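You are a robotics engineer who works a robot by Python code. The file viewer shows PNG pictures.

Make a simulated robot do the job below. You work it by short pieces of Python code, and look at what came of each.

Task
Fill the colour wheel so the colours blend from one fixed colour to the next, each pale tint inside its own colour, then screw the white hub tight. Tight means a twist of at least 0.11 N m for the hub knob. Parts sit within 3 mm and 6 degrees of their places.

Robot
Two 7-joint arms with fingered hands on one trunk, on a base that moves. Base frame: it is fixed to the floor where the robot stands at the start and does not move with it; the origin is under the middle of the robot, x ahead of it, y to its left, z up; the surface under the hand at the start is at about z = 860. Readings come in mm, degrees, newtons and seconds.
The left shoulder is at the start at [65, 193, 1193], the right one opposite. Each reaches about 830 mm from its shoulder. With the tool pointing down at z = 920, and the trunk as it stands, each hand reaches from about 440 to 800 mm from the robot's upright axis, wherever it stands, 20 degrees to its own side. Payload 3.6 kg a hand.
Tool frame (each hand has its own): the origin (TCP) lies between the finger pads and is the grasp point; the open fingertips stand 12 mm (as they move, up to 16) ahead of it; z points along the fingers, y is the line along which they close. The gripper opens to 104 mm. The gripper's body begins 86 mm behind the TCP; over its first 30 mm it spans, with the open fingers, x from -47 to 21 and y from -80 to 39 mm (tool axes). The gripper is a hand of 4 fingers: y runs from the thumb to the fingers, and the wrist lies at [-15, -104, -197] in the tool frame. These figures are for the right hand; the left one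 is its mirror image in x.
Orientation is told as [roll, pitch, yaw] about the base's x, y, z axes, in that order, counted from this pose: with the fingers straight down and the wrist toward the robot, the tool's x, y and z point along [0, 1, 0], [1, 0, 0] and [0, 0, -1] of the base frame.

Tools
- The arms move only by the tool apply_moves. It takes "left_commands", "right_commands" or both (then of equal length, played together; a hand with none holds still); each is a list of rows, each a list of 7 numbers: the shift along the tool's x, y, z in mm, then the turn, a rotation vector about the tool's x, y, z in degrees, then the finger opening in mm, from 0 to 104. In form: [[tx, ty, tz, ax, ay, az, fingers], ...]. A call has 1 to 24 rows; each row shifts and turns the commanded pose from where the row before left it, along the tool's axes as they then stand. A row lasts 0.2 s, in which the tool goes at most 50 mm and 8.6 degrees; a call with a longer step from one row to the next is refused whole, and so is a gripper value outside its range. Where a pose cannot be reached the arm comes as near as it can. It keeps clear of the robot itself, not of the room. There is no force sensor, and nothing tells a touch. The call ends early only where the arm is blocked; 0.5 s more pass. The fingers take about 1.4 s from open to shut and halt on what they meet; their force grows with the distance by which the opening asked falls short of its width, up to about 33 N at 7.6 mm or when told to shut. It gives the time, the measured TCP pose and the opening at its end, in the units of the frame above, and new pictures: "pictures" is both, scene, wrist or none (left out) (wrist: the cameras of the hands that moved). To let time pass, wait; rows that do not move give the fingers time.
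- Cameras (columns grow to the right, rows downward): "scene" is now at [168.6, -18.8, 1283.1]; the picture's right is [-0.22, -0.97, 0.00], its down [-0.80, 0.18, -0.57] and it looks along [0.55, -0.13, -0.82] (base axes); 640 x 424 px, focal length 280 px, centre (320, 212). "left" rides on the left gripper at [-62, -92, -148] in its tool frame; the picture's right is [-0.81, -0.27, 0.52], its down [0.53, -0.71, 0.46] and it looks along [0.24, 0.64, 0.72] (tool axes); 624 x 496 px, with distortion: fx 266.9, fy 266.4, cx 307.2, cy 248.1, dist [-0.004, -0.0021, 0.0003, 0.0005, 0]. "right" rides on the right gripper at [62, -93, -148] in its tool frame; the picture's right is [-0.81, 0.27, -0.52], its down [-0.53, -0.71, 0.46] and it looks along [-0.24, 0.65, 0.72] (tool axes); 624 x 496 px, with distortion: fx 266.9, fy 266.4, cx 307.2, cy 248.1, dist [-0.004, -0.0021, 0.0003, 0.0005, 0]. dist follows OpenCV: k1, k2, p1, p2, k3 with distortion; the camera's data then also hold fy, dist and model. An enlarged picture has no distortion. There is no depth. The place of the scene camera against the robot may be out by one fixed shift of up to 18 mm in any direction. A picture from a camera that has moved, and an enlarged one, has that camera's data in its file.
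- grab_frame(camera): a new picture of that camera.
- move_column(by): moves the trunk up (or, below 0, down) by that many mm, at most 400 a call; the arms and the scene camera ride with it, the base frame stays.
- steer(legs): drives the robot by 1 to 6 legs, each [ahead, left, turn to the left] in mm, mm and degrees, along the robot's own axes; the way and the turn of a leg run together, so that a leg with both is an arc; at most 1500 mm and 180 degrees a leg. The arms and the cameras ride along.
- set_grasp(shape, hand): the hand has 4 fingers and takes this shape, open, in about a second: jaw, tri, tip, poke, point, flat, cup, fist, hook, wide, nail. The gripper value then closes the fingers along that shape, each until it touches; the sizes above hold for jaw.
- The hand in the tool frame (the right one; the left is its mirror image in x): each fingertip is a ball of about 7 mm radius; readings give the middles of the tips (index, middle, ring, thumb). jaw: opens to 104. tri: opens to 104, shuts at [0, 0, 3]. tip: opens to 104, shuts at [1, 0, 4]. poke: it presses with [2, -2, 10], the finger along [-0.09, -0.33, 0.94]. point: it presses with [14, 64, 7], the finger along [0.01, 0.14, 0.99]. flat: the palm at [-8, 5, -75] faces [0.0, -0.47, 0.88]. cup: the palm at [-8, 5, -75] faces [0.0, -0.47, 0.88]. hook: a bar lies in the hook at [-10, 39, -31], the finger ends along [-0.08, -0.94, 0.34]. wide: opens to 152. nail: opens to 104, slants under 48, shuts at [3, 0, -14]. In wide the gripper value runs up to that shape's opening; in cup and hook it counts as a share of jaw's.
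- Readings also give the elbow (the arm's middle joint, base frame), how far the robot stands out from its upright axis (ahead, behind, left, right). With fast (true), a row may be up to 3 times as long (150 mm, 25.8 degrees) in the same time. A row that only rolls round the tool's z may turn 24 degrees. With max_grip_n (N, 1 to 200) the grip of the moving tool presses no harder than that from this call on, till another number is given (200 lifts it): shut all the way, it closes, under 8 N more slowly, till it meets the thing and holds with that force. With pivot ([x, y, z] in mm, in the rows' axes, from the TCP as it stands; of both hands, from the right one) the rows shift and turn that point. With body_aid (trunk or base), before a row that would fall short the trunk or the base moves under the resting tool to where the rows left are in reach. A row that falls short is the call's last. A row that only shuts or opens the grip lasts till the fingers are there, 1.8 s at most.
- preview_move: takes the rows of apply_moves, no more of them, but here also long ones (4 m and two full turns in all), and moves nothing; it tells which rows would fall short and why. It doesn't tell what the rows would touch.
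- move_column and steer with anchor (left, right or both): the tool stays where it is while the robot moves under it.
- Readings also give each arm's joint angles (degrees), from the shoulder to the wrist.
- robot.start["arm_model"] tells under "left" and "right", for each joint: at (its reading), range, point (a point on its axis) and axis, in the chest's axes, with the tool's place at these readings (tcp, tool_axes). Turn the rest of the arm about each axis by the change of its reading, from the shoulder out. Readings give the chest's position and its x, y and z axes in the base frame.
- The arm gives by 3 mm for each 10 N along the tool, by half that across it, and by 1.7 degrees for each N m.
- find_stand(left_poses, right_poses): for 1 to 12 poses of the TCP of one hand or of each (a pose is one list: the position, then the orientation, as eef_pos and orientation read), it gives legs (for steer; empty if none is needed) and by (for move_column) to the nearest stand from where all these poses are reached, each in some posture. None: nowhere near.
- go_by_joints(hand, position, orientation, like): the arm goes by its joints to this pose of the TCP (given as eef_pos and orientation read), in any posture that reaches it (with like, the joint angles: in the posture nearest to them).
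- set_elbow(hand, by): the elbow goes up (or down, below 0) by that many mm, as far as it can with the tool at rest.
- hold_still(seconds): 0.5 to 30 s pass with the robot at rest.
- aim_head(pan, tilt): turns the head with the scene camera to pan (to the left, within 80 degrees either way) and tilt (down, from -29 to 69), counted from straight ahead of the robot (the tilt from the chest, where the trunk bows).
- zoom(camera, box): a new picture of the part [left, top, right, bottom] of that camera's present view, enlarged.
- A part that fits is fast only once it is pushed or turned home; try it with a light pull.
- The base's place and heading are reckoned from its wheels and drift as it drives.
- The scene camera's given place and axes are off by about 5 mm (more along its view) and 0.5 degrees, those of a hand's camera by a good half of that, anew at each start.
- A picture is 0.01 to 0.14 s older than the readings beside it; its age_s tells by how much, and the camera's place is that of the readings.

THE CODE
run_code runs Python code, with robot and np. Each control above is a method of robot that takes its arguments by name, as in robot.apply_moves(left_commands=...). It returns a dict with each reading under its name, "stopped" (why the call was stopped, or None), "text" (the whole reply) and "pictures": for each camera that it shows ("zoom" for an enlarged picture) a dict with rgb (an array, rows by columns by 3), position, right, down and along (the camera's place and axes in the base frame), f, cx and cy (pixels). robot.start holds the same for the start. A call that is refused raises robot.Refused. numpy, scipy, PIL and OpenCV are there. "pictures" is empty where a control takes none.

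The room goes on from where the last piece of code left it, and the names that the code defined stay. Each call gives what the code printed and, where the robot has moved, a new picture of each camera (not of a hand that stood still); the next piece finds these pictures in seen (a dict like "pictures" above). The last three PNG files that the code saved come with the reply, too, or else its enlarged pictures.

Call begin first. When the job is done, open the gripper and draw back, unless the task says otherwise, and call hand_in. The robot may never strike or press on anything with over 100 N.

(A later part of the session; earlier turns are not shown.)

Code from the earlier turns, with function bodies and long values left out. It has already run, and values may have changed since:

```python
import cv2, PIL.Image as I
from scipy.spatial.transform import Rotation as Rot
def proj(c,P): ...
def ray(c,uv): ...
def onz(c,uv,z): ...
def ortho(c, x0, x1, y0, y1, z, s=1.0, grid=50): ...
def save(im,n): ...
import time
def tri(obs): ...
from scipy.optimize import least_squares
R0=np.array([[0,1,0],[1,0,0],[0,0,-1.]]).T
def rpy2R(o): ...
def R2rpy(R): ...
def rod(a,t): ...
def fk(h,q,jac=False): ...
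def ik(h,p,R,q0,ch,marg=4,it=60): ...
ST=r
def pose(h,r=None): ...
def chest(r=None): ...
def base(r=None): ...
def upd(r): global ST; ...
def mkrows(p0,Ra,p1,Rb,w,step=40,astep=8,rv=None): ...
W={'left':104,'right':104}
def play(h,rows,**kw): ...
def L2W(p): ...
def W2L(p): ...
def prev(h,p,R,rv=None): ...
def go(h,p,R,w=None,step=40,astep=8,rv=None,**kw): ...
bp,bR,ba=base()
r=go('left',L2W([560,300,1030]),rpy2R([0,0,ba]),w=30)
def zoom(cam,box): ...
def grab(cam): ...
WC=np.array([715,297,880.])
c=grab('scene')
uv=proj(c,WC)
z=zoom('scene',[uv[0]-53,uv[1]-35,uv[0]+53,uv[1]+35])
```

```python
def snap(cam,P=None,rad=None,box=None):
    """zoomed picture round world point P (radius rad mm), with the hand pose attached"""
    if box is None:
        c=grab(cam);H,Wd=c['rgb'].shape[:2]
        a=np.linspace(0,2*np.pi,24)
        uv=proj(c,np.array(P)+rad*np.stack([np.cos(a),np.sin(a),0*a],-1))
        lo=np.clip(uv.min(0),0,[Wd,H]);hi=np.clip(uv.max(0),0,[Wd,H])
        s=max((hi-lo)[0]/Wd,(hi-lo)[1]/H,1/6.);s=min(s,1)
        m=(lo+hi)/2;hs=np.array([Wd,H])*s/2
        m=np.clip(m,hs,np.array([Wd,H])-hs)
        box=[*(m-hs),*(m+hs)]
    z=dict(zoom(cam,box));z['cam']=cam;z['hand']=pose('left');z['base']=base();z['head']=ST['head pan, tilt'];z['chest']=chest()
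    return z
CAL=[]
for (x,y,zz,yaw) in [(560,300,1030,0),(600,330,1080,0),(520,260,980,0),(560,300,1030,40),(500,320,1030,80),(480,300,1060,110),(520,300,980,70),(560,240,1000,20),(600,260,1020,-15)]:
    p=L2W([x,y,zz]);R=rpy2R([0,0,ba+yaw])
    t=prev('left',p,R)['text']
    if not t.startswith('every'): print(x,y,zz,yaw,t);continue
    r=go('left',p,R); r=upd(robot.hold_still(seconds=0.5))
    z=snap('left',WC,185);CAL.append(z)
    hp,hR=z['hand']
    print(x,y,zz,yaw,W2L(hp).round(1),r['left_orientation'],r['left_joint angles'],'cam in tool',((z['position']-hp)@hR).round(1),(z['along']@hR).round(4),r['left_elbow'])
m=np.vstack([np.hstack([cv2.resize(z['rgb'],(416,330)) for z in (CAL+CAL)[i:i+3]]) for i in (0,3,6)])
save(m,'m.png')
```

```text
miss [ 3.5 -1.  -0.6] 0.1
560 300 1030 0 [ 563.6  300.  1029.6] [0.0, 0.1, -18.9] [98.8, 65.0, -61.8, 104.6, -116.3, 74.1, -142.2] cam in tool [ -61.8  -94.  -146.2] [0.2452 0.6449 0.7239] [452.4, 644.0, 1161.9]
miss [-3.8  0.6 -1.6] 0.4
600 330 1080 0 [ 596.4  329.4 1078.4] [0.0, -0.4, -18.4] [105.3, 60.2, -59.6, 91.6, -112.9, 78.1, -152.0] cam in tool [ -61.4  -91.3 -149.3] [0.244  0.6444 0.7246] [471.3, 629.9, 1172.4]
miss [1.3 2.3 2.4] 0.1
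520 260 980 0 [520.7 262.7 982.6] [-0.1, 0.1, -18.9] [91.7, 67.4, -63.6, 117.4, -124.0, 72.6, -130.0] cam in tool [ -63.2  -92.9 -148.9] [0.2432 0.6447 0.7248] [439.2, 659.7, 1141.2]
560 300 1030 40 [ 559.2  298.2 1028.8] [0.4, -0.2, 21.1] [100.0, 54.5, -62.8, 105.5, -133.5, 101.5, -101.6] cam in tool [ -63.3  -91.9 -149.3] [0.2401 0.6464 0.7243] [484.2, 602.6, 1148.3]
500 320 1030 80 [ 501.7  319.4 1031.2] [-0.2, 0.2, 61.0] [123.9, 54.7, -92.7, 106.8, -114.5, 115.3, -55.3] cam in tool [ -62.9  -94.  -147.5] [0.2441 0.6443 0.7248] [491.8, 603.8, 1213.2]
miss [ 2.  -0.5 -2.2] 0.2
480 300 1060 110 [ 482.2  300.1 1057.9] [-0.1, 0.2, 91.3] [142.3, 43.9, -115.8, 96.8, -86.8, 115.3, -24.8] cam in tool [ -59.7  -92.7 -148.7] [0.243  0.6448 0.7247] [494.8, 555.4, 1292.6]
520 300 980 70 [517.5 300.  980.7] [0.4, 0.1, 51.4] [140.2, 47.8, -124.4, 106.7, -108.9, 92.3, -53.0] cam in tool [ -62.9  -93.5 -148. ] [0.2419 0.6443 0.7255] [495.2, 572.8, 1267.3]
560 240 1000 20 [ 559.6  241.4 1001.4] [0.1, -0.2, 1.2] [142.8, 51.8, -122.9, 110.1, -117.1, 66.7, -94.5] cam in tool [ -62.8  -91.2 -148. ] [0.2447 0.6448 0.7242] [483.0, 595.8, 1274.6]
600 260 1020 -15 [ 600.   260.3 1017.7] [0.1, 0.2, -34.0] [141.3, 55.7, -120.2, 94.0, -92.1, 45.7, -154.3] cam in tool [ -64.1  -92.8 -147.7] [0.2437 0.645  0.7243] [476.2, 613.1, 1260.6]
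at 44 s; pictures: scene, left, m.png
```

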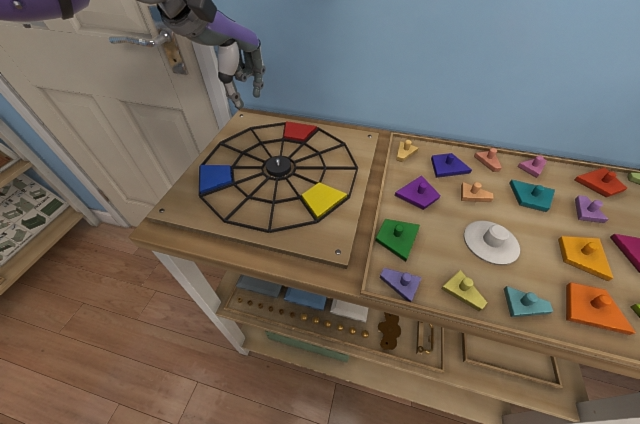

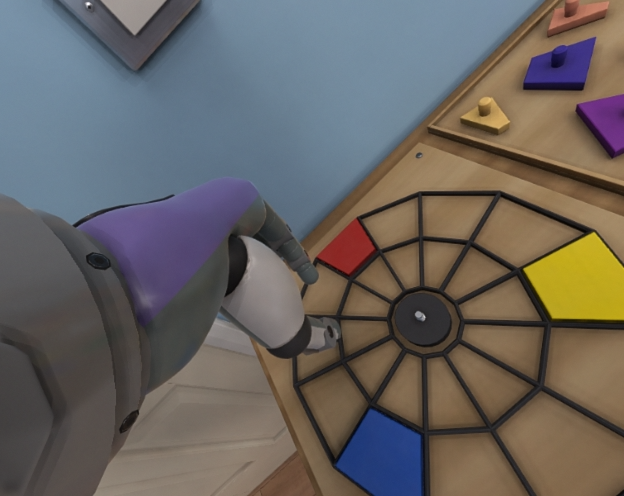

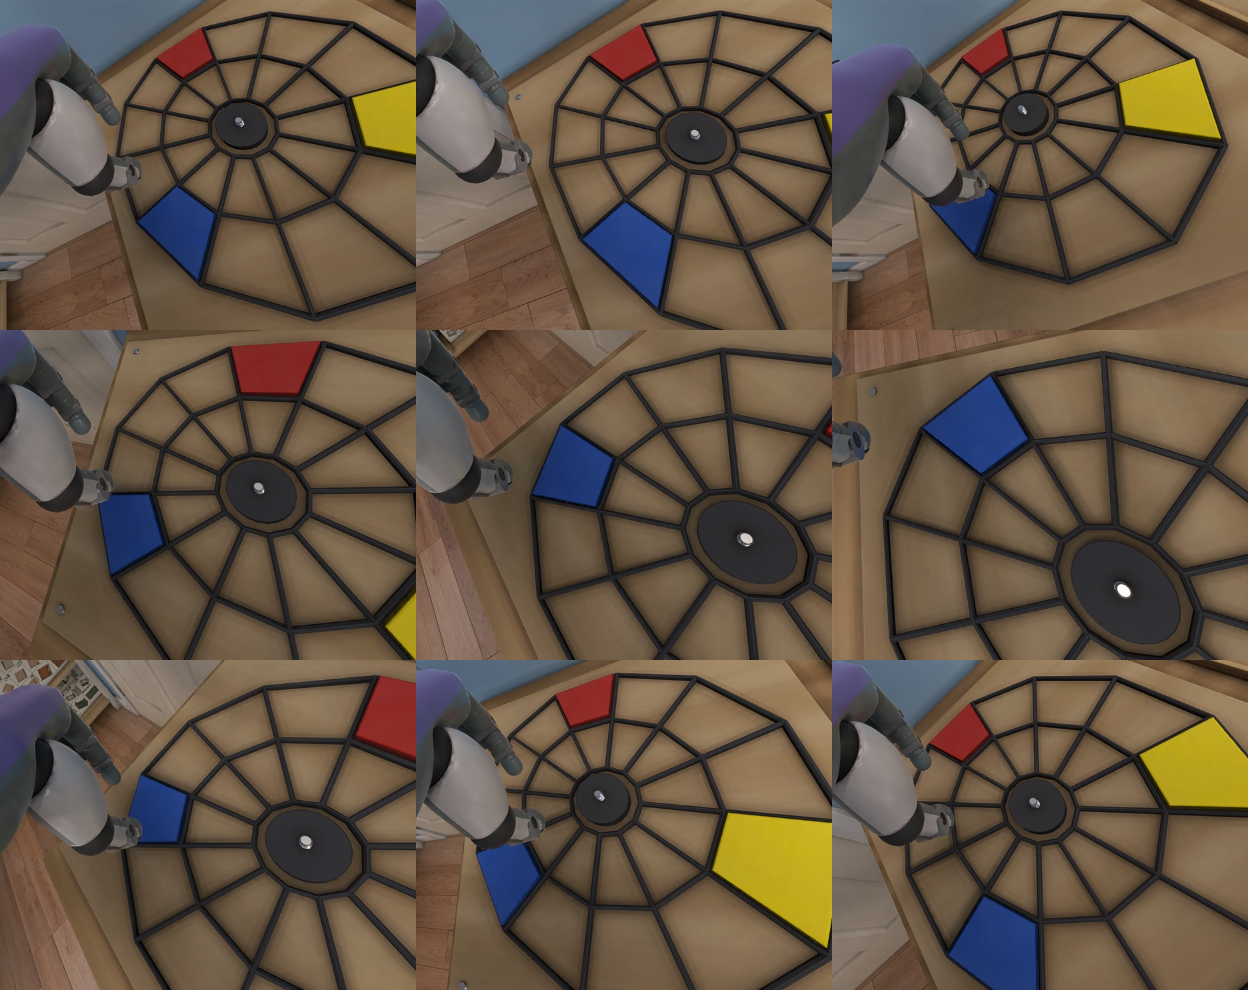

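```python
SC=[snap('scene',WC,190)]
o=[ortho(z,515,915,97,497,878,1.5) for z in (CAL[0],CAL[3],CAL[7],SC[0])]
save(np.vstack([np.hstack(o[:2]),np.hstack(o[2:])]),'m.png')
obs=[(CAL[i],np.array(p)*1.5) for i,p in zip(range(9),[(239,122),(694-416,133),(1022-832,109),(258,487-330),(745-416,538-330),(1124-832,590-330),(305,841-660),(599-416,795-660),(1033-832,802-660)])]
print(tri(obs))
```

```text
(array([723.4509542 , 288.62698531, 882.85631825]), [array([-3. , -2.6]), array([-3.4,  0.1]), array([-0.6,  2.3]), array([-1.7,  2. ]), array([-1.6,  4.1]), array([1.7, 9. ]), array([-0. ,  2.3]), array([2.1, 0.2]), array([-4.6, -1.9])])
at 44 s; pictures: m.png
```

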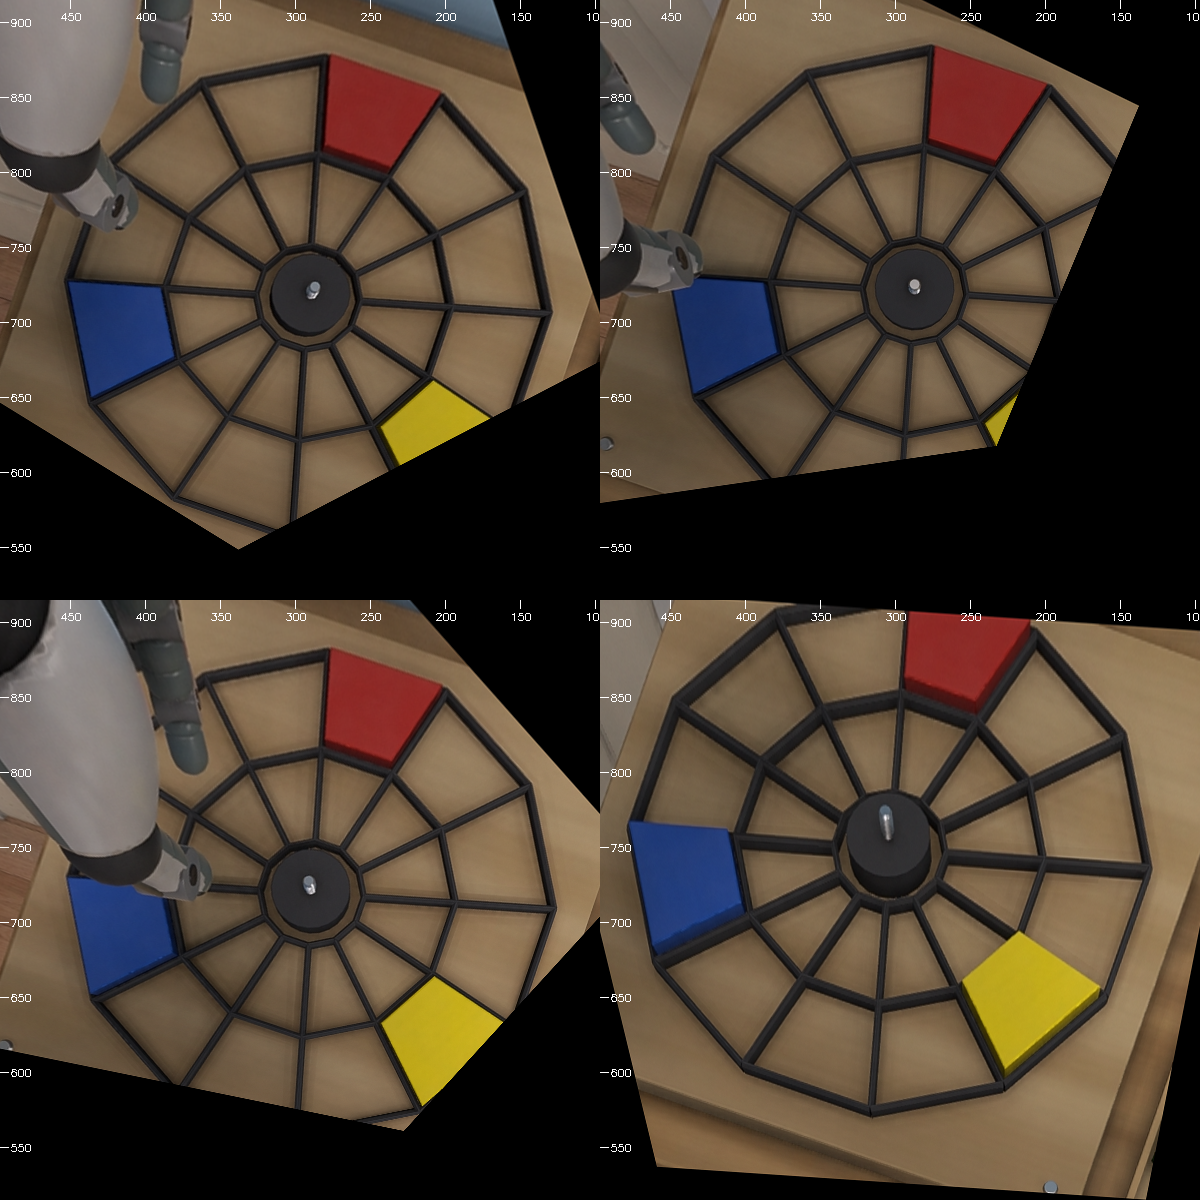

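```python
from scipy.ndimage import map_coordinates
def Rz(a): return Rot.from_euler('z',a,degrees=True).as_matrix()
def camx(c,d):
    """camera corrected by d=(shift, rotvec deg) in the camera's own axes"""
    M=np.stack([c['right'],c['down'],c['along']],1)
    M2=M@Rot.from_rotvec(np.radians(d[3:6])).as_matrix()
    o=dict(c);o['position']=c['position']+M@d[:3];o['right'],o['down'],o['along']=M2.T
    return o
# rib samples: (kind,k,t,side)
def ribgeom(D):
    R1,R2,R3=D[:3];pts=[];nrm=[];tan=[]
    for k in range(12):
        a=np.radians(15+30*k);e=np.array([np.cos(a),np.sin(a)]);n=np.array([-e[1],e[0]])
        for r in list(np.linspace(R1+10,R2-9,6))+list(np.linspace(R2+9,R3-9,6)):
            for s in (1,-1): pts.append(e*r);nrm.append(n*s);tan.append(e)
        a=np.radians(30*k);e=np.array([np.cos(a),np.sin(a)]);n=np.array([-e[1],e[0]])
        for Rr,m,mg in ((R1,1,0),(R2,4,9),(R3,7,9)):
            ap=Rr*np.cos(np.pi/12);hl=Rr*np.sin(np.pi/12)-mg
            for t in (np.linspace(-hl,hl,m) if m>1 else [0]):
                for s in ((1,-1) if m>1 else (1,)): pts.append(e*ap+n*t);nrm.append(e*s);tan.append(n)
    f=lambda a:np.c_[np.array(a),np.zeros(len(a))]
    return f(pts),f(nrm),f(tan)
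_g={}
def ribpts(D,wp):
    key=tuple(D[:3])
    if key not in _g:
        if len(_g)>20:_g.clear()
        _g[key]=ribgeom(D)
    p,n,t=_g[key];hw,h1,h2=D[3:6];tw=0.3;ez=np.array([0,0,1.])
    C=np.stack([p+n*hw,p+n*hw+ez*h1,p+n*tw+ez*h2,p-n*tw+ez*h2],1)
    R=Rz(wp[3])
    return C@R.T+wp[:3],n@R.T,t@R.T
def silh(c,C,n,t):
    uv=proj(c,C);u0=uv[:,0]
    tt=proj(c,C[:,0]+t)-u0;nn=proj(c,C[:,0]+n)-u0
    N=np.stack([-tt[:,1],tt[:,0]],1);N/=np.linalg.norm(N,axis=1)[:,None]+1e-9
    sc=(N*nn).sum(1);N*=np.sign(sc)[:,None]
    j=(uv*N[:,None]).sum(2).argmax(1)
    return uv[np.arange(len(j)),j],N,abs(sc),j
def samp(im,uv):
    return cv2.remap(im,(uv[...,0]-0.5).astype(np.float32),(uv[...,1]-0.5).astype(np.float32),cv2.INTER_LINEAR,borderValue=0)
def iswood(c):
    r,g,b=c[...,0],c[...,1],c[...,2]
    return (r>70)&(g/(r+1e-6)>0.68)&(g/(r+1e-6)<0.92)&(b/(g+1e-6)>0.55)&(b/(g+1e-6)<0.88)
def measure_ribs(c,D,wp,rng):
    C,n,t=ribpts(D,wp);u,N,sc,j=silh(c,C,n,t)
    H,Wd=c['rgb'].shape[:2];im=c['rgb'].astype(np.float32)
    s=np.linspace(-1,1,81);L=np.clip(rng*sc,3,60)+3
    pr=samp(im,u[:,None]+N[:,None]*(s[None]*L[:,None])[...,None])
    ok=(u[:,0]>8)&(u[:,0]<Wd-8)&(u[:,1]>8)&(u[:,1]<H-8)
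    idx=[];M=[]
    V=pr.sum(2)/3
    for i in np.where(ok)[0]:
        d=max(1,int(round(2.0/(L[i]/40))))
        v=V[i];g=v[2*d:]-v[:-2*d]
        dark=(pr[i,:-2*d].max(1)<72)&(pr[i,:-2*d].min(1)>3)&(np.ptp(pr[i,:-2*d],axis=1)<22)
        gg=g*dark*iswood(pr[i,2*d:])
        k=gg.argmax()
        if gg[k]<22: continue
        seg=v[k:k+2*d+1];mid=(seg[0]+seg[-1])/2;m=np.argmax(seg>=mid)
        x=k+m-1+(mid-seg[m-1])/(seg[m]-seg[m-1]+1e-9)
        idx.append(i);M.append(u[i]+N[i]*(x/40-1)*L[i])
    return np.array(idx,int),np.array(M).reshape(-1,2)
def ribres(c,D,wp,meas):
    idx,M=meas
    if len(idx)==0:return np.zeros(0)
    C,n,t=ribpts(D,wp);u,N,sc,j=silh(c,C[idx],n[idx],t[idx])
    return ((u-M)*N).sum(1)/np.maximum(sc,0.5)
D=np.array([35,97,165,2,4,6.]);WP=np.array([723.5,289,868,-19.])
def freefit(c,D,wp,d0,rngs=(8,5,3,2,1.5)):
    d=np.array(d0,float)
    for rg in rngs:
        m=measure_ribs(camx(c,d),D,wp,rg)
        s=least_squares(lambda x:np.r_[ribres(camx(c,x),D,wp,m),0.02*(x-d0)],d,loss='soft_l1',f_scale=0.5);d=s.x
    return d,m,np.std(s.fun)
FF=[]
for z in CAL:
    d,m,e=freefit(z,D,WP,np.zeros(6));FF.append((d,m));print(d.round(2),len(m[0]),round(e,2))
def draw(c,D,wp,m=None):
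    im=c['rgb'].copy();C,n,t=ribpts(D,wp);u,N,sc,j=silh(c,C,n,t)
    for p in u:
        if abs(p).max()<2000:cv2.circle(im,tuple(int(v) for v in p),1,(0,255,0),-1)
    if m is not None:
        for p in m[1]:cv2.circle(im,tuple(int(v) for v in p),1,(255,0,255),-1)
    return im
save(np.hstack([draw(camx(CAL[i],FF[i][0]),D,WP,FF[i][1]) for i in (0,4)]),'m.png')
```

```text
[-0.91 -1.28  2.4   0.4  -0.14  0.06] 436 0.45
[ 2.28  0.45  2.27  0.5  -0.48  0.08] 401 0.42
[-0.34  0.36  4.57  0.27 -0.1   0.09] 403 0.54
[ 3.78  3.72  2.37  0.72 -0.62  0.05] 337 0.4
[ 4.46  4.93 -2.89  1.01 -0.9   0.04] 242 0.37
[ 7.28  9.54 -6.26  1.38 -1.18  0.  ] 238 0.32
[ 4.16  2.55  0.2   0.7  -0.76  0.03] 273 0.37
[0.34 0.66 2.43 0.39 0.1  0.04] 374 0.42
[-2.33  0.06  4.42  0.46 -0.12  0.08] 379 0.44
at 44 s; pictures: m.png
```

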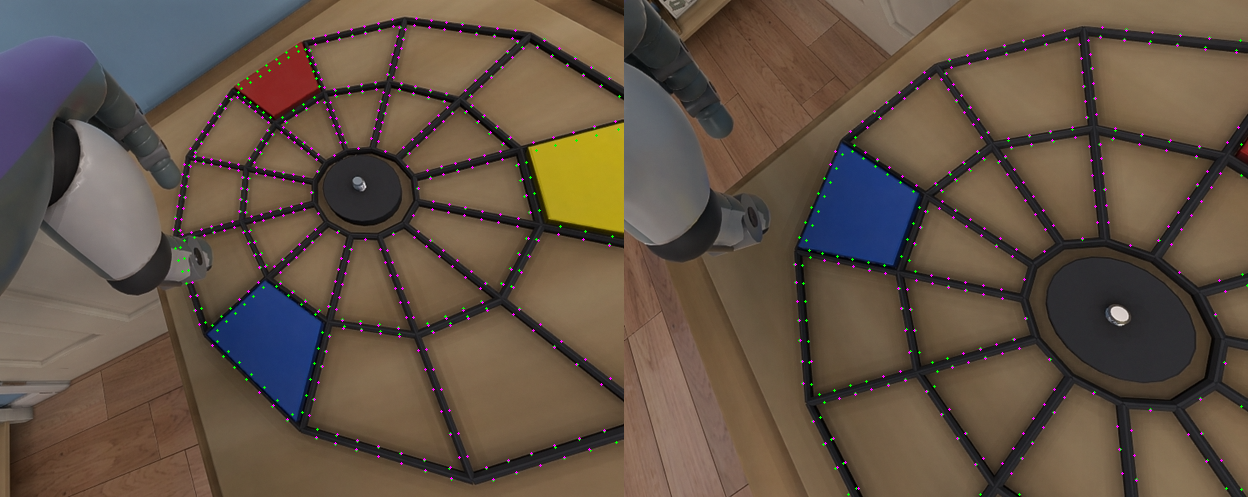

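```python
def joint(views,meas,D0,WP0,m0,sp=0.7,sa=0.1,fixD=False):
    n=len(views)
    def f(x):
        Dd=D0 if fixD else x[:6];wp=x[6:10];m=x[10:16];out=[]
        for i,(c,ms) in enumerate(zip(views,meas)):
            e=x[16+6*i:22+6*i]
            out.append(ribres(camx(c,m+e),Dd,wp,ms)/0.3)
            out.append(e/np.array([sp]*3+[sa]*3))
        out.append(m/np.array([4,4,4,.5,.5,.5]));out.append((x[:6]-D0)/5)
        return np.concatenate(out)
    s=least_squares(f,np.r_[D0,WP0,m0,np.zeros(6*n)],loss='soft_l1',f_scale=2,x_scale=1.0,max_nfev=15)
    cov=np.linalg.pinv(s.jac.T@s.jac)
    return s.x,np.sqrt(np.diag(cov)),s
t0=time.time()
x,sd,s=joint(CAL,[m for d,m in FF],D,WP,np.zeros(6))
np.set_printoptions(suppress=True,precision=2,linewidth=160)
print(x[:16],sd[:16],np.std(s.fun)*.3,time.time()-t0);print(x[16:].reshape(-1,6))
D,WP,ML=x[:6],x[6:10],x[10:16]
ms=[measure_ribs(camx(c,ML+x[16+6*i:22+6*i]),D,WP,1.2) for i,c in enumerate(CAL)]
x,sd,s=joint(CAL,ms,D,WP,ML)
print(x[:16],sd[:16],np.std(s.fun)*.3,time.time()-t0);print(x[16:].reshape(-1,6))
```

```text
[ 34.88  96.52 162.23   1.97   4.68   6.89 720.68 292.77 873.83 -18.76  -2.74   1.38   1.     0.18  -0.25  -0.06] [0.22 0.61 1.02 0.02 0.06 0.07 0.68 0.62 4.52 0.33 2.2  1.93 3.01 0.18 0.16 0.24] 0.13284826528281743 3.906838893890381
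[[ 0.04 -0.96 -0.92  0.09  0.01 -0.05]
 [ 1.84 -0.08 -0.01 -0.05  0.01 -0.01]
 [ 0.53  0.19  1.15  0.01 -0.1   0.02]
 [-0.37  1.09  1.19 -0.06 -0.01  0.03]
 [-0.85 -0.21 -0.49  0.03 -0.01  0.  ]
 [ 1.    0.47 -0.43 -0.04  0.02  0.01]
 [-0.67 -0.95  0.19 -0.02 -0.08 -0.05]
 [-0.04  0.58 -0.35  0.03  0.1   0.01]
 [-1.01 -0.13  0.04  0.03  0.04  0.02]]
[ 34.82  96.34 161.92   1.97   4.67   6.89 720.6  292.94 874.38 -18.76  -2.86   1.4    1.09   0.18  -0.25  -0.07] [0.22 0.61 1.03 0.02 0.06 0.07 0.68 0.62 4.54 0.33 2.21 1.94 3.02 0.18 0.16 0.24] 0.13651867697581252 8.678699731826782
[[ 0.1  -0.93 -0.92  0.09  0.01 -0.05]
 [ 1.97 -0.1   0.02 -0.06  0.02 -0.01]
 [ 0.49  0.13  1.14  0.01 -0.1   0.02]
 [-0.38  1.05  1.2  -0.08 -0.01  0.04]
 [-0.8  -0.19 -0.48  0.03 -0.02  0.  ]
 [ 1.06  0.53 -0.4  -0.03  0.02  0.01]
 [-0.74 -1.01  0.16 -0.02 -0.08 -0.05]
 [-0.11  0.62 -0.34  0.04  0.1   0.01]
 [-0.99 -0.11  0.    0.02  0.04  0.02]]
at 44 s; pictures: none, as the robot has not moved
```

```python
D,WP,ML=x[:6],x[6:10],x[10:16]
WC=WP[:3].copy()
print(W2L(WC))
def lookpose(yaw,roll,pitch,dist,tgt,uvdir=(0.62,0.33)):
    R=Rz(ba)@Rot.from_euler('xyz',[roll,pitch,0],degrees=True).as_matrix()@Rz(yaw)@R0
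    d=np.array([-0.81,-0.27,0.52])*uvdir[0]+np.array([0.53,-0.71,0.46])*uvdir[1]+np.array([0.24,0.64,0.72]);d/=np.linalg.norm(d)
    return tgt-R@(d*dist+np.array([-62,-92,-148.])),R
for a in [(0,0,-25,330),(0,0,-35,400),(10,-20,-15,330),(30,20,-10,330),(30,-20,0,300),(60,0,-25,330),(60,-20,-20,330),(90,0,-10,300),(20,0,-15,450),(20,0,0,230)]:
    p,R=lookpose(*a,WC)
    t=prev('left',p,R)['text']
    print(a,W2L(p).round(),t.split('\n')[0][:150])
```

```text
[585.69 212.73 874.38]
(0, 0, -25, 330) [ 537.  298. 1044.] every row is in reach
(0, 0, -35, 400) [ 458.  303. 1082.] left hand would fall short: row 3 (row 3: joint 4 at its end (1 is at the shoulder); short by 10.0 mm and 2.0 degrees; the last pose is in reach with 
(10, -20, -15, 330) [ 563.  356. 1007.] every row is in reach
(30, 20, -10, 330) [ 533.  236. 1062.] every row is in reach
(30, -20, 0, 300) [573. 346. 981.] every row is in reach
(60, 0, -25, 330) [ 457.  279. 1007.] every row is in reach
(60, -20, -20, 330) [481. 335. 987.] every row is in reach
(90, 0, -10, 300) [ 478.  246. 1003.] every row is in reach
(20, 0, -15, 450) [ 483.  303. 1149.] every row is in reach
(20, 0, 0, 230) [603. 303. 951.] every row is in reach
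at 44 s; pictures: scene
```

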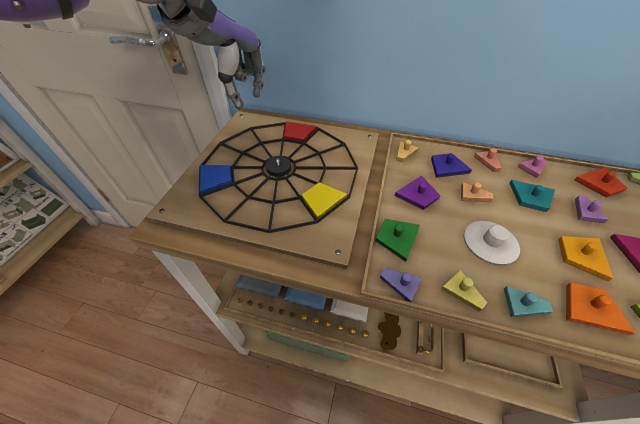

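```python
p,R=pose('left');bp,bR,ba=base()
CMD={'left':[W2L(p),bR.T@R]}
def play(h,rows,**kw):
    r=None
    for i in range(0,len(rows),24):
        r=upd(robot.apply_moves(**{h+'_commands':rows[i:i+24]},pictures='none',**kw))
        if h in CMD:
            p,R=CMD[h]
            for w in rows[i:i+24]:
                p=p+R@np.array(w[:3]);R=R@Rot.from_rotvec(np.radians(w[3:6])).as_matrix()
            CMD[h]=[p,R]
            pm,Rm=pose(h);bp,bR,ba=base()
            if r.get('stopped') or np.linalg.norm(W2L(pm)-p)>8:
                print('cmd resync',(W2L(pm)-p).round(1));CMD[h]=[W2L(pm),bR.T@Rm]
        if r.get('stopped'):break
    return r
def goL(p,R,w=None,step=40,astep=8,rv=None,**kw):
    """left hand to a pose in the robot's own frame, from the commanded pose"""
    if w is not None:W['left']=w
    p0,Ra=CMD['left']
    return play('left',mkrows(p0,Ra,np.array(p,float),R,W['left'],step,astep,rv),**kw)
def prevL(p,R,rv=None):
    p0,Ra=CMD['left'];rows=mkrows(p0,Ra,np.array(p,float),R,W['left'],step=60,astep=15,rv=rv)
    return robot.preview_move(left_commands=rows[:24])['text']
_snap=snap
def snap(*a,**k):
    z=_snap(*a,**k);z['cmd']=[v.copy() for v in CMD['left']];z['q']=np.array(ST['left_joint angles']);return z
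CAL2=[]
for a in [(0,0,-25,330),(10,-20,-15,330),(30,20,-10,330),(30,-20,0,300),(60,0,-25,330),(60,-20,-20,330),(90,0,-10,300),(60,15,0,330),(20,0,-15,450),(20,0,0,300),(20,0,0,230)]:
    p,R=lookpose(*a,WC);p=W2L(p);R=bR.T@R
    t=prevL(p,R)
    if not t.startswith('every'): print(a,t[:150]);continue
    r=goL(p,R); r=upd(robot.hold_still(seconds=0.5))
    z=snap('left',WC,185);CAL2.append(z)
    print(a,(W2L(z['hand'][0])-z['cmd'][0]).round(1),np.degrees(Rot.from_matrix(bR.T@z['hand'][1]@z['cmd'][1].T).as_rotvec()),r['robot x, y, heading'],r['chest position'])
F2=[]
for z in CAL2:
    d,m,e=freefit(z,D,WP,ML);F2.append((d,m));print(d.round(2),len(m[0]),round(e,2))
```

```text
(0, 0, -25, 330) [ 0.1 -0.9  0.7] [-0.45 -0.1  -0.11] [97.5, 280.3, -18.8] [140.5, 264.2, 1198.2]
(10, -20, -15, 330) [ 1.7 -1.5  0.8] [-0.09 -0.12  0.1 ] [97.6, 280.3, -18.8] [140.4, 264.2, 1198.2]
(30, 20, -10, 330) [ 0.2 -1.8 -0.2] [-0.15 -0.09  0.22] [97.6, 280.3, -18.8] [140.8, 265.9, 1200.4]
(30, -20, 0, 300) [-0.6 -2.8  0.2] [-0.42 -0.06  0.09] [97.6, 280.3, -18.8] [141.0, 263.8, 1203.2]
(60, 0, -25, 330) [-2.1 -0.2  1.5] [-0.05 -0.1  -0.  ] [97.6, 280.3, -18.8] [140.6, 264.2, 1205.0]
(60, -20, -20, 330) [-1.5 -0.8  1.9] [-0.17 -0.17  0.19] [97.6, 280.3, -18.8] [140.5, 264.2, 1205.0]
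(90, 0, -10, 300) [-1.3 -1.   1.9] [ 0.  -0.1  0.1] [97.6, 280.3, -18.8] [139.1, 266.0, 1209.0]
(60, 15, 0, 330) [-0.6 -1.5  0.3] [ 0.03 -0.05  0.26] [97.6, 280.3, -18.8] [141.6, 265.0, 1199.8]
(20, 0, -15, 450) [0.1 0.2 3.2] [-0.25 -0.33  0.26] [97.6, 280.3, -18.8] [142.0, 263.9, 1199.1]
(20, 0, 0, 300) [-0.3 -2.1  0.5] [-0.33 -0.55  0.1 ] [97.6, 280.3, -18.8] [142.0, 263.9, 1199.1]
(20, 0, 0, 230) [-0.3  0.1  1.7] [-0.25 -0.2   0.2 ] [97.6, 280.3, -18.8] [142.0, 263.9, 1199.1]
[-1.96  2.17  0.07  0.21 -0.21 -0.06] 384 0.09
[-1.75  2.15  0.67  0.22 -0.28 -0.05] 385 0.07
[-2.82  2.6   2.26  0.23 -0.43  0.01] 355 0.08
[-2.63  1.54  1.54  0.14 -0.19 -0.13] 378 0.1
[-2.48  1.64  1.63  0.25 -0.14 -0.17] 383 0.08
[-2.32  0.77  1.42  0.16 -0.25 -0.12] 403 0.06
[-2.73  1.55  1.1   0.18 -0.19 -0.09] 349 0.21
[-1.91  0.55  0.85  0.21 -0.25 -0.03] 317 0.08
[-1.93  2.53  2.92  0.17 -0.18 -0.08] 454 0.07
[-2.21  1.47  1.58  0.18 -0.23  0.01] 352 0.06
[-3.35  1.12  0.64  0.18 -0.24 -0.1 ] 290 0.24
at 66 s; pictures: scene, left, 135_zoom.png, 140_zoom.png, 145_zoom.png
```

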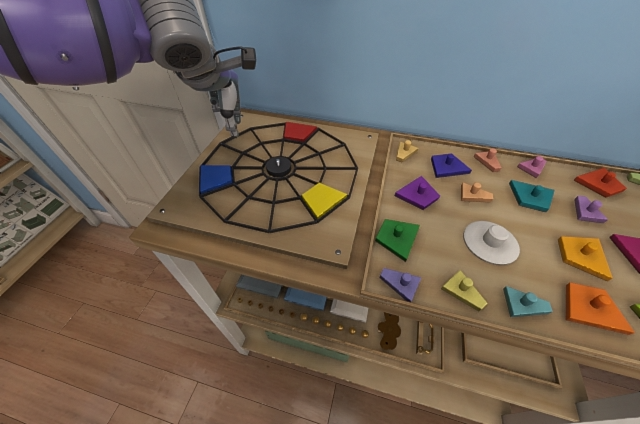

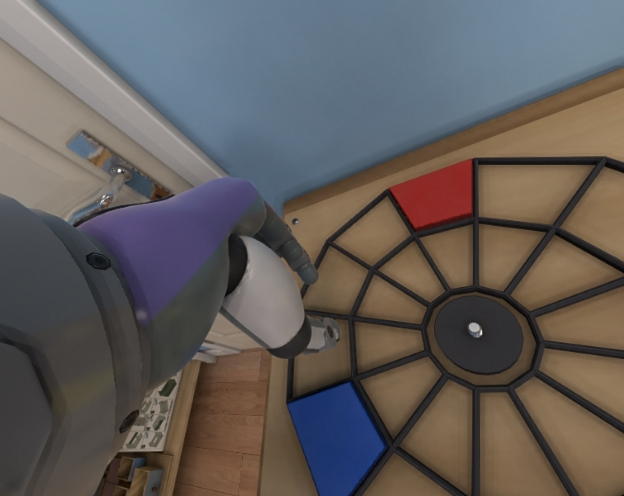

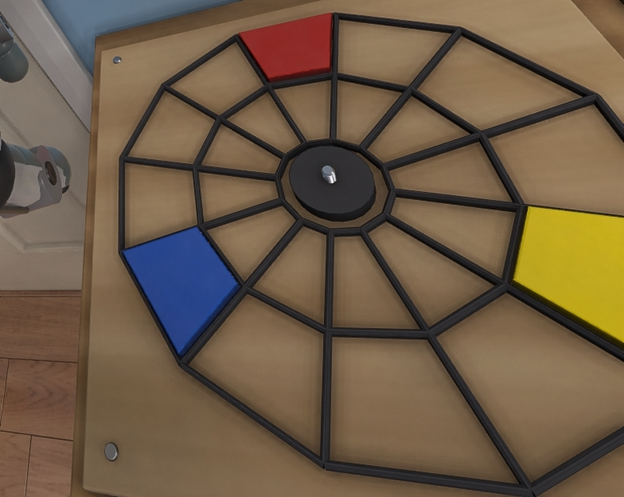

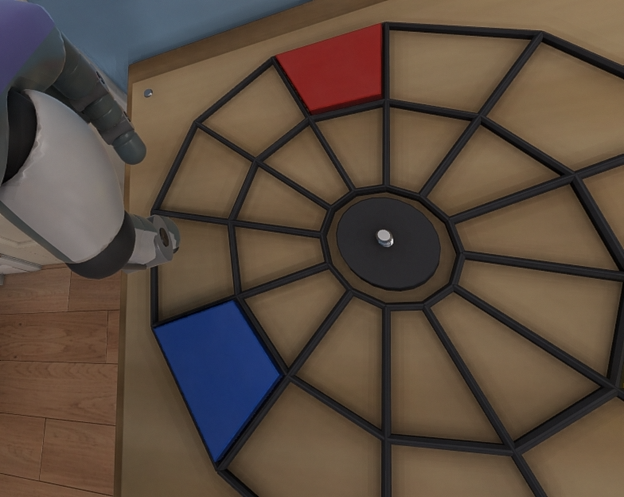

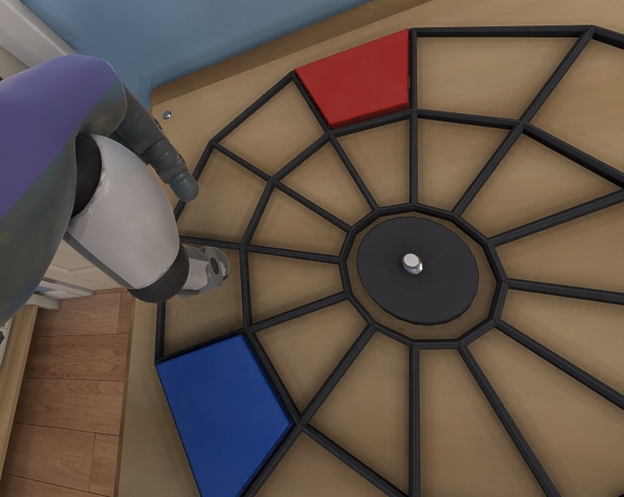

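```python
allv=CAL+CAL2
x,sd,s=joint(allv,ms+[m for d,m in F2],D,WP,ML,sp=0.9,sa=0.08)
print(x[:16],sd[:16],np.std(s.fun)*.3);print(x[16:].reshape(-1,6))
D,WP,ML=x[:6],x[6:10],x[10:16];E=x[16:].reshape(-1,6)
def camM(c): return np.stack([c['right'],c['down'],c['along']],1)
for name in ('cmd','hand','fk'):
    P=[];A=[]
    for z,e in list(zip(allv,E))[len(CAL):]:
        c=camx(z,ML+e);b_p,b_R,_=z['base']
        if name=='cmd': p,R=b_R@z['cmd'][0]+b_p,b_R@z['cmd'][1]
        elif name=='hand': p,R=z['hand']
        else:
            p,R=fk('left',z['q']);p=z['chest'][1]@p+z['chest'][0];R=z['chest'][1]@R
        P.append((c['position']-p)@R);A.append(R.T@camM(c))
    m=Rot.from_matrix(A).mean()
    print(name,np.mean(P,0),np.std(P,0),np.degrees((Rot.from_matrix(A)*m.inv()).as_rotvec()).std(0))
    if name=='cmd':print(np.array(P))
```

```text
[ 34.84  96.4  162.03   1.96   4.74   6.92 720.44 292.7  874.45 -18.76  -2.54   1.45   0.82   0.19  -0.24  -0.07] [0.15 0.42 0.7  0.01 0.04 0.04 0.45 0.43 0.96 0.08 0.78 0.75 1.27 0.04 0.05 0.06] 0.1254035491904387
[[-0.15 -1.22 -1.03  0.08  0.   -0.05]
 [ 1.73 -0.3  -0.12 -0.06  0.   -0.01]
 [ 0.27 -0.07  1.04  0.   -0.11  0.02]
 [-0.69  1.03  1.04 -0.07 -0.02  0.03]
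 [-1.29 -0.2  -0.58  0.02 -0.02  0.  ]
 [ 0.6   0.65 -0.56 -0.01 -0.01  0.01]
 [-1.16 -1.03  0.05 -0.03 -0.08 -0.05]
 [-0.31  0.45 -0.5   0.03  0.08  0.02]
 [-1.25 -0.42 -0.04  0.01  0.04  0.02]
 [ 0.6   0.43 -1.08  0.01  0.04  0.01]
 [ 0.87  0.47 -0.43  0.02 -0.03  0.02]
 [-0.43  0.98  1.    0.03 -0.17  0.08]
 [ 0.11  0.08  0.32 -0.04  0.04 -0.05]
 [ 0.1   0.09  0.32  0.05  0.09 -0.09]
 [ 0.29 -0.62  0.19 -0.03 -0.01 -0.05]
 [-0.26  0.2  -0.17 -0.01  0.04 -0.01]
 [ 0.45 -0.88 -0.42  0.03  0.    0.03]
 [ 0.64  0.83  1.61 -0.02  0.06 -0.  ]
 [ 0.39 -0.04  0.35  0.    0.01  0.08]
 [-0.7  -0.45 -0.54 -0.01 -0.   -0.02]]
cmd [ -59.86  -93.08 -149.67] [1.02 0.89 1.02] [0.14 0.14 0.08]
[[ -60.11  -92.9  -149.5 ]
 [ -62.35  -91.91 -147.48]
 [ -60.35  -91.91 -149.54]
 [ -60.29  -93.58 -148.76]
 [ -58.35  -93.69 -150.67]
 [ -58.73  -94.55 -149.25]
 [ -58.89  -92.88 -151.2 ]
 [ -59.58  -92.87 -150.67]
 [ -59.76  -91.83 -149.11]
 [ -60.13  -94.19 -149.58]
 [ -59.96  -93.55 -150.65]]
hand [ -59.63  -92.48 -148.44] [0.64 0.59 1.02] [0.05 0.05 0.06]
fk [ -59.78  -92.48 -148.58] [0.57 0.92 0.82] [0.03 0.06 0.04]
at 66 s; pictures: none, as the robot has not moved
```

```python
c=SC[0]
# scene camera: free fit to the wheel
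d0=np.r_[camM(c).T@np.array([-8,-4,-14.]),0,0,0]
dS,m,e=freefit(c,D,WP,d0,rngs=(12,8,5,3,2,1.5));print(dS,camM(c)@dS[:3],len(m[0]),e)
save(draw(camx(c,dS),D,WP,m),'s.png')
r=goL([520,260,1060],rpy2R([0,0,10]))
r=upd(robot.steer(legs=[[0,-350,0]]));print(r['robot x, y, heading'],r['stands out'])
r=upd(robot.aim_head(pan=0,tilt=52))
TV=[]
for (x_,y_,z_,yaw) in [(560,400,1050,0),(580,220,1050,0),(580,50,1050,0),(580,-100,1050,0)]:
    t=prevL([x_,y_,z_],rpy2R([0,0,yaw]))
    if not t.startswith('every'): print(t[:200]);continue
    goL([x_,y_,z_],rpy2R([0,0,yaw]));upd(robot.hold_still(seconds=0.5))
    TV.append(snap('left',box=[312,150,624,398]));TV.append(snap('left',box=[312,248,624,496]))
save(np.vstack([np.hstack([z['rgb'] for z in TV[i:i+2]]) for i in (0,2)]),'m1.png')
save(np.vstack([np.hstack([z['rgb'] for z in TV[i:i+2]]) for i in range(4,len(TV),2)]),'m2.png')
```

```text
[ 9.94 12.7  23.19 -0.05 -0.24 -0.42] [  4.51 -10.26 -25.92] 438 0.09678676576696817
[-13.4, -45.6, -19.5] [567.0, 260.0, 535.0, 574.0]
cmd resync [-7.6  1.7  3.6]
at 81 s; pictures: scene, right, left, s.png, m1.png, m2.png
```

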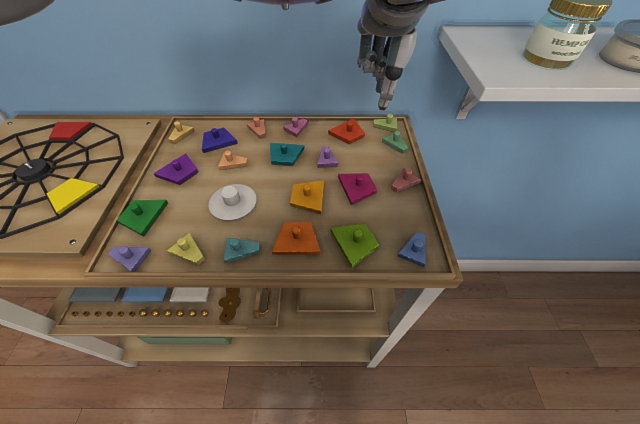

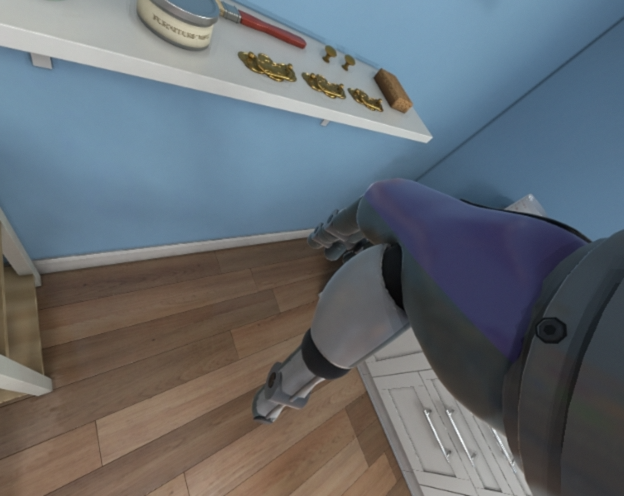

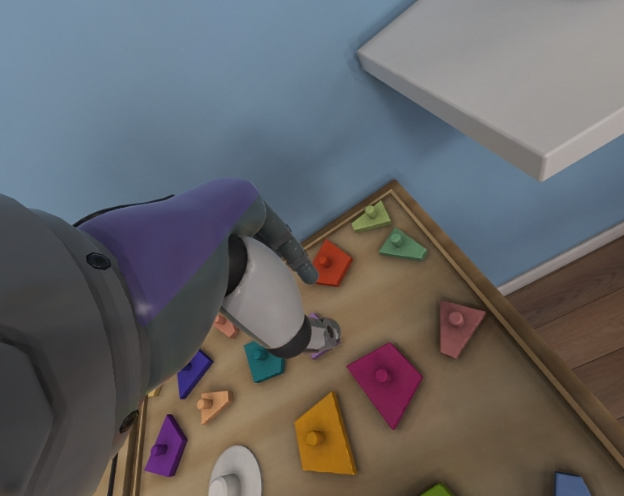

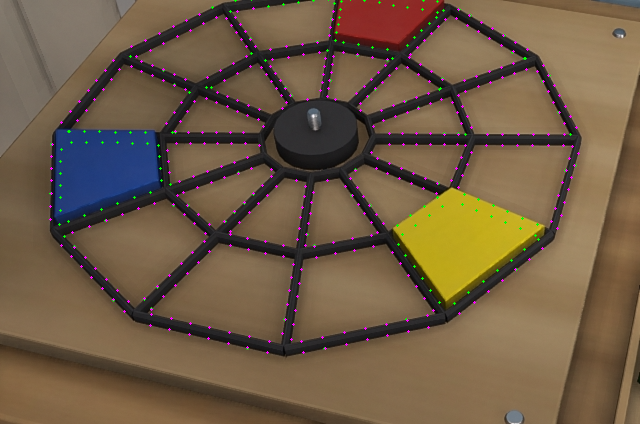

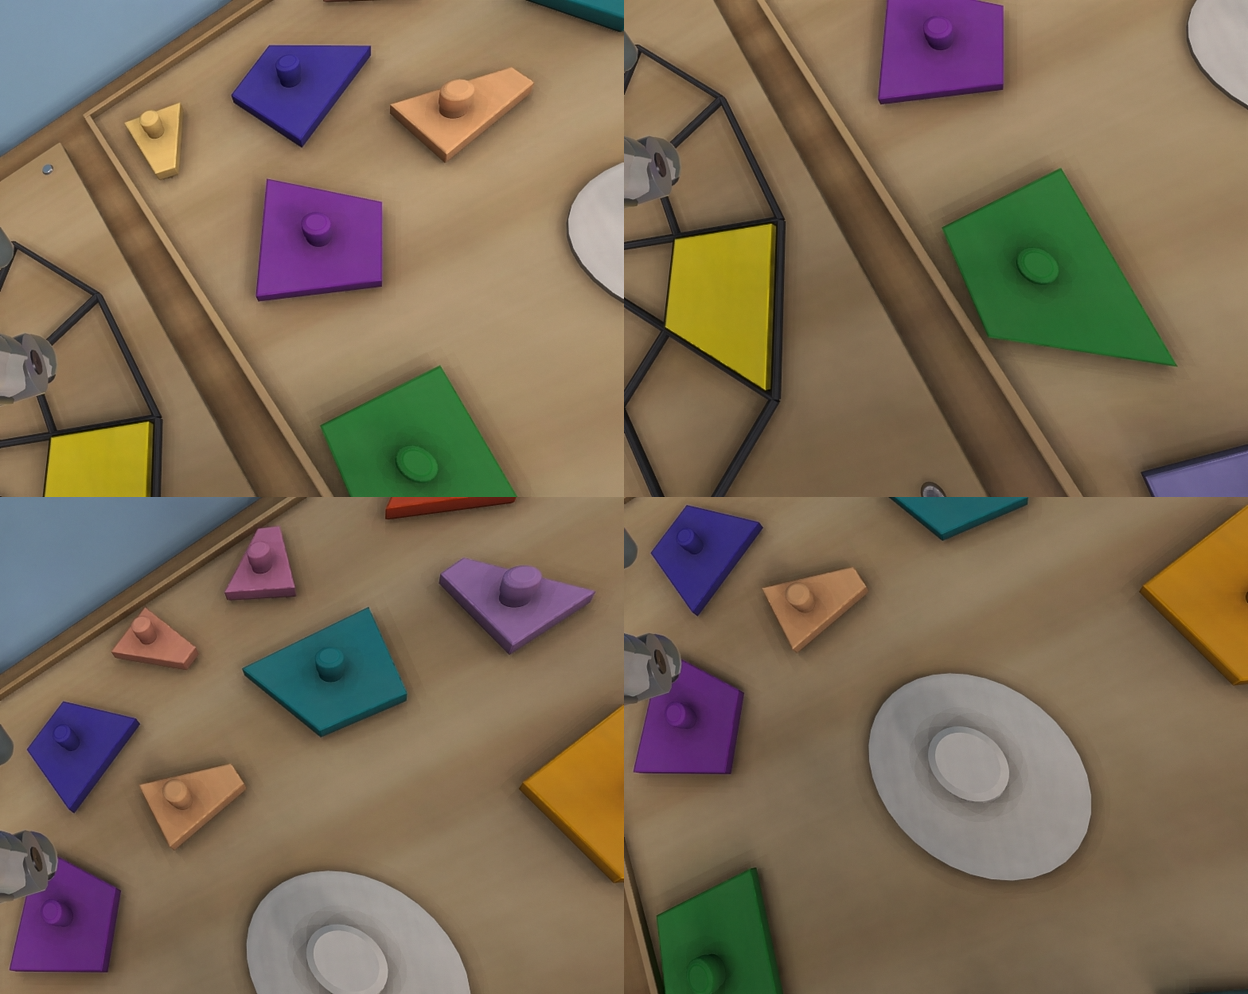

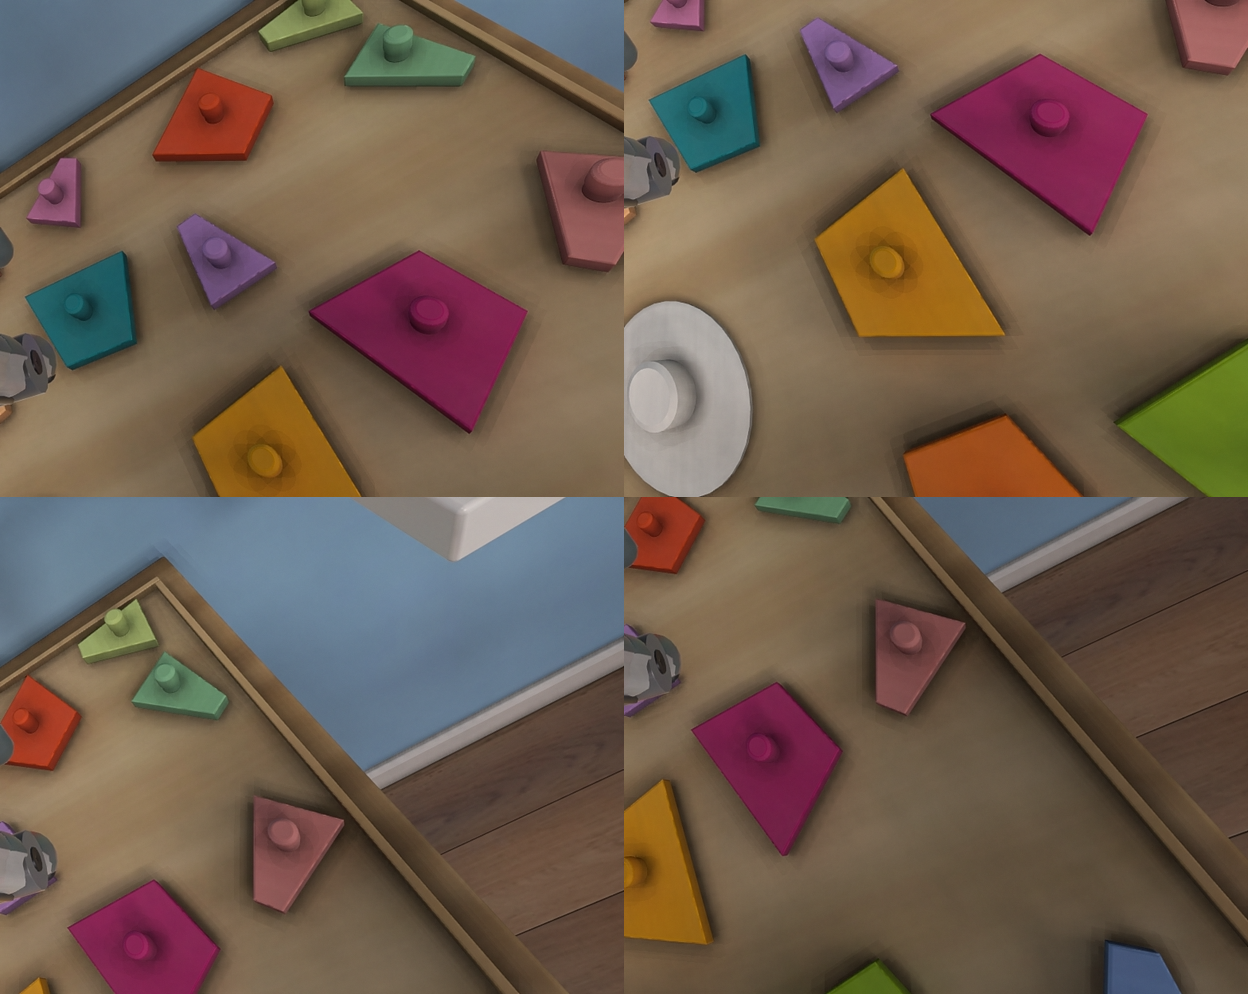

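```python
SV=snap('scene',box=[70,95,470,300])
def toT(c,ang=-18.76):
    """camera in table frame (world turned)"""
    R=Rz(ang).T;o=dict(c)
    for k in('position','right','down','along'):o[k]=R@c[k]
    return o
def scam(c):
    o=camx(c,np.r_[0,0,0,dS[3:]]);o['position']=c['position']+c['base'][1]@SOFF;return o
SOFF=SC[0]['base'][1].T@(camM(SC[0])@dS[:3])
save(ortho(toT(scam(SV)),330,830,-330,370,873,1.7),'o0.png')
acc=None
for z in TV:
    o=ortho(toT(camx(z,ML)),330,830,-330,370,873,1.7)
    acc=o if acc is None else np.where((o.sum(2)>0)[...,None],o,acc)
save(np.hstack([ortho(toT(camx(TV[i],ML)),480,800,y0,y0+200,873,2.5,grid=20) for i,y0 in ((0,120),(4,-220))]),'o1.png')
cl=seen['left'];cs=dict(seen['scene']);cs['base']=base()
for a,b in [((543,153),(481,89)),((357,52),(440,27))]:
    print(tri([(toT(camx(cl,ML)),a),(toT(scam(cs)),b)]))
```

```text
(array([ 576.05, -301.54, 1056.51]), [array([-11.2,   6.1]), array([ 3.9, -0.6])])
(array([ 851.94, -316.19, 1040.89]), [array([-2.3, -0.7]), array([0.7, 1.2])])
at 81 s; pictures: o0.png, o1.png
```

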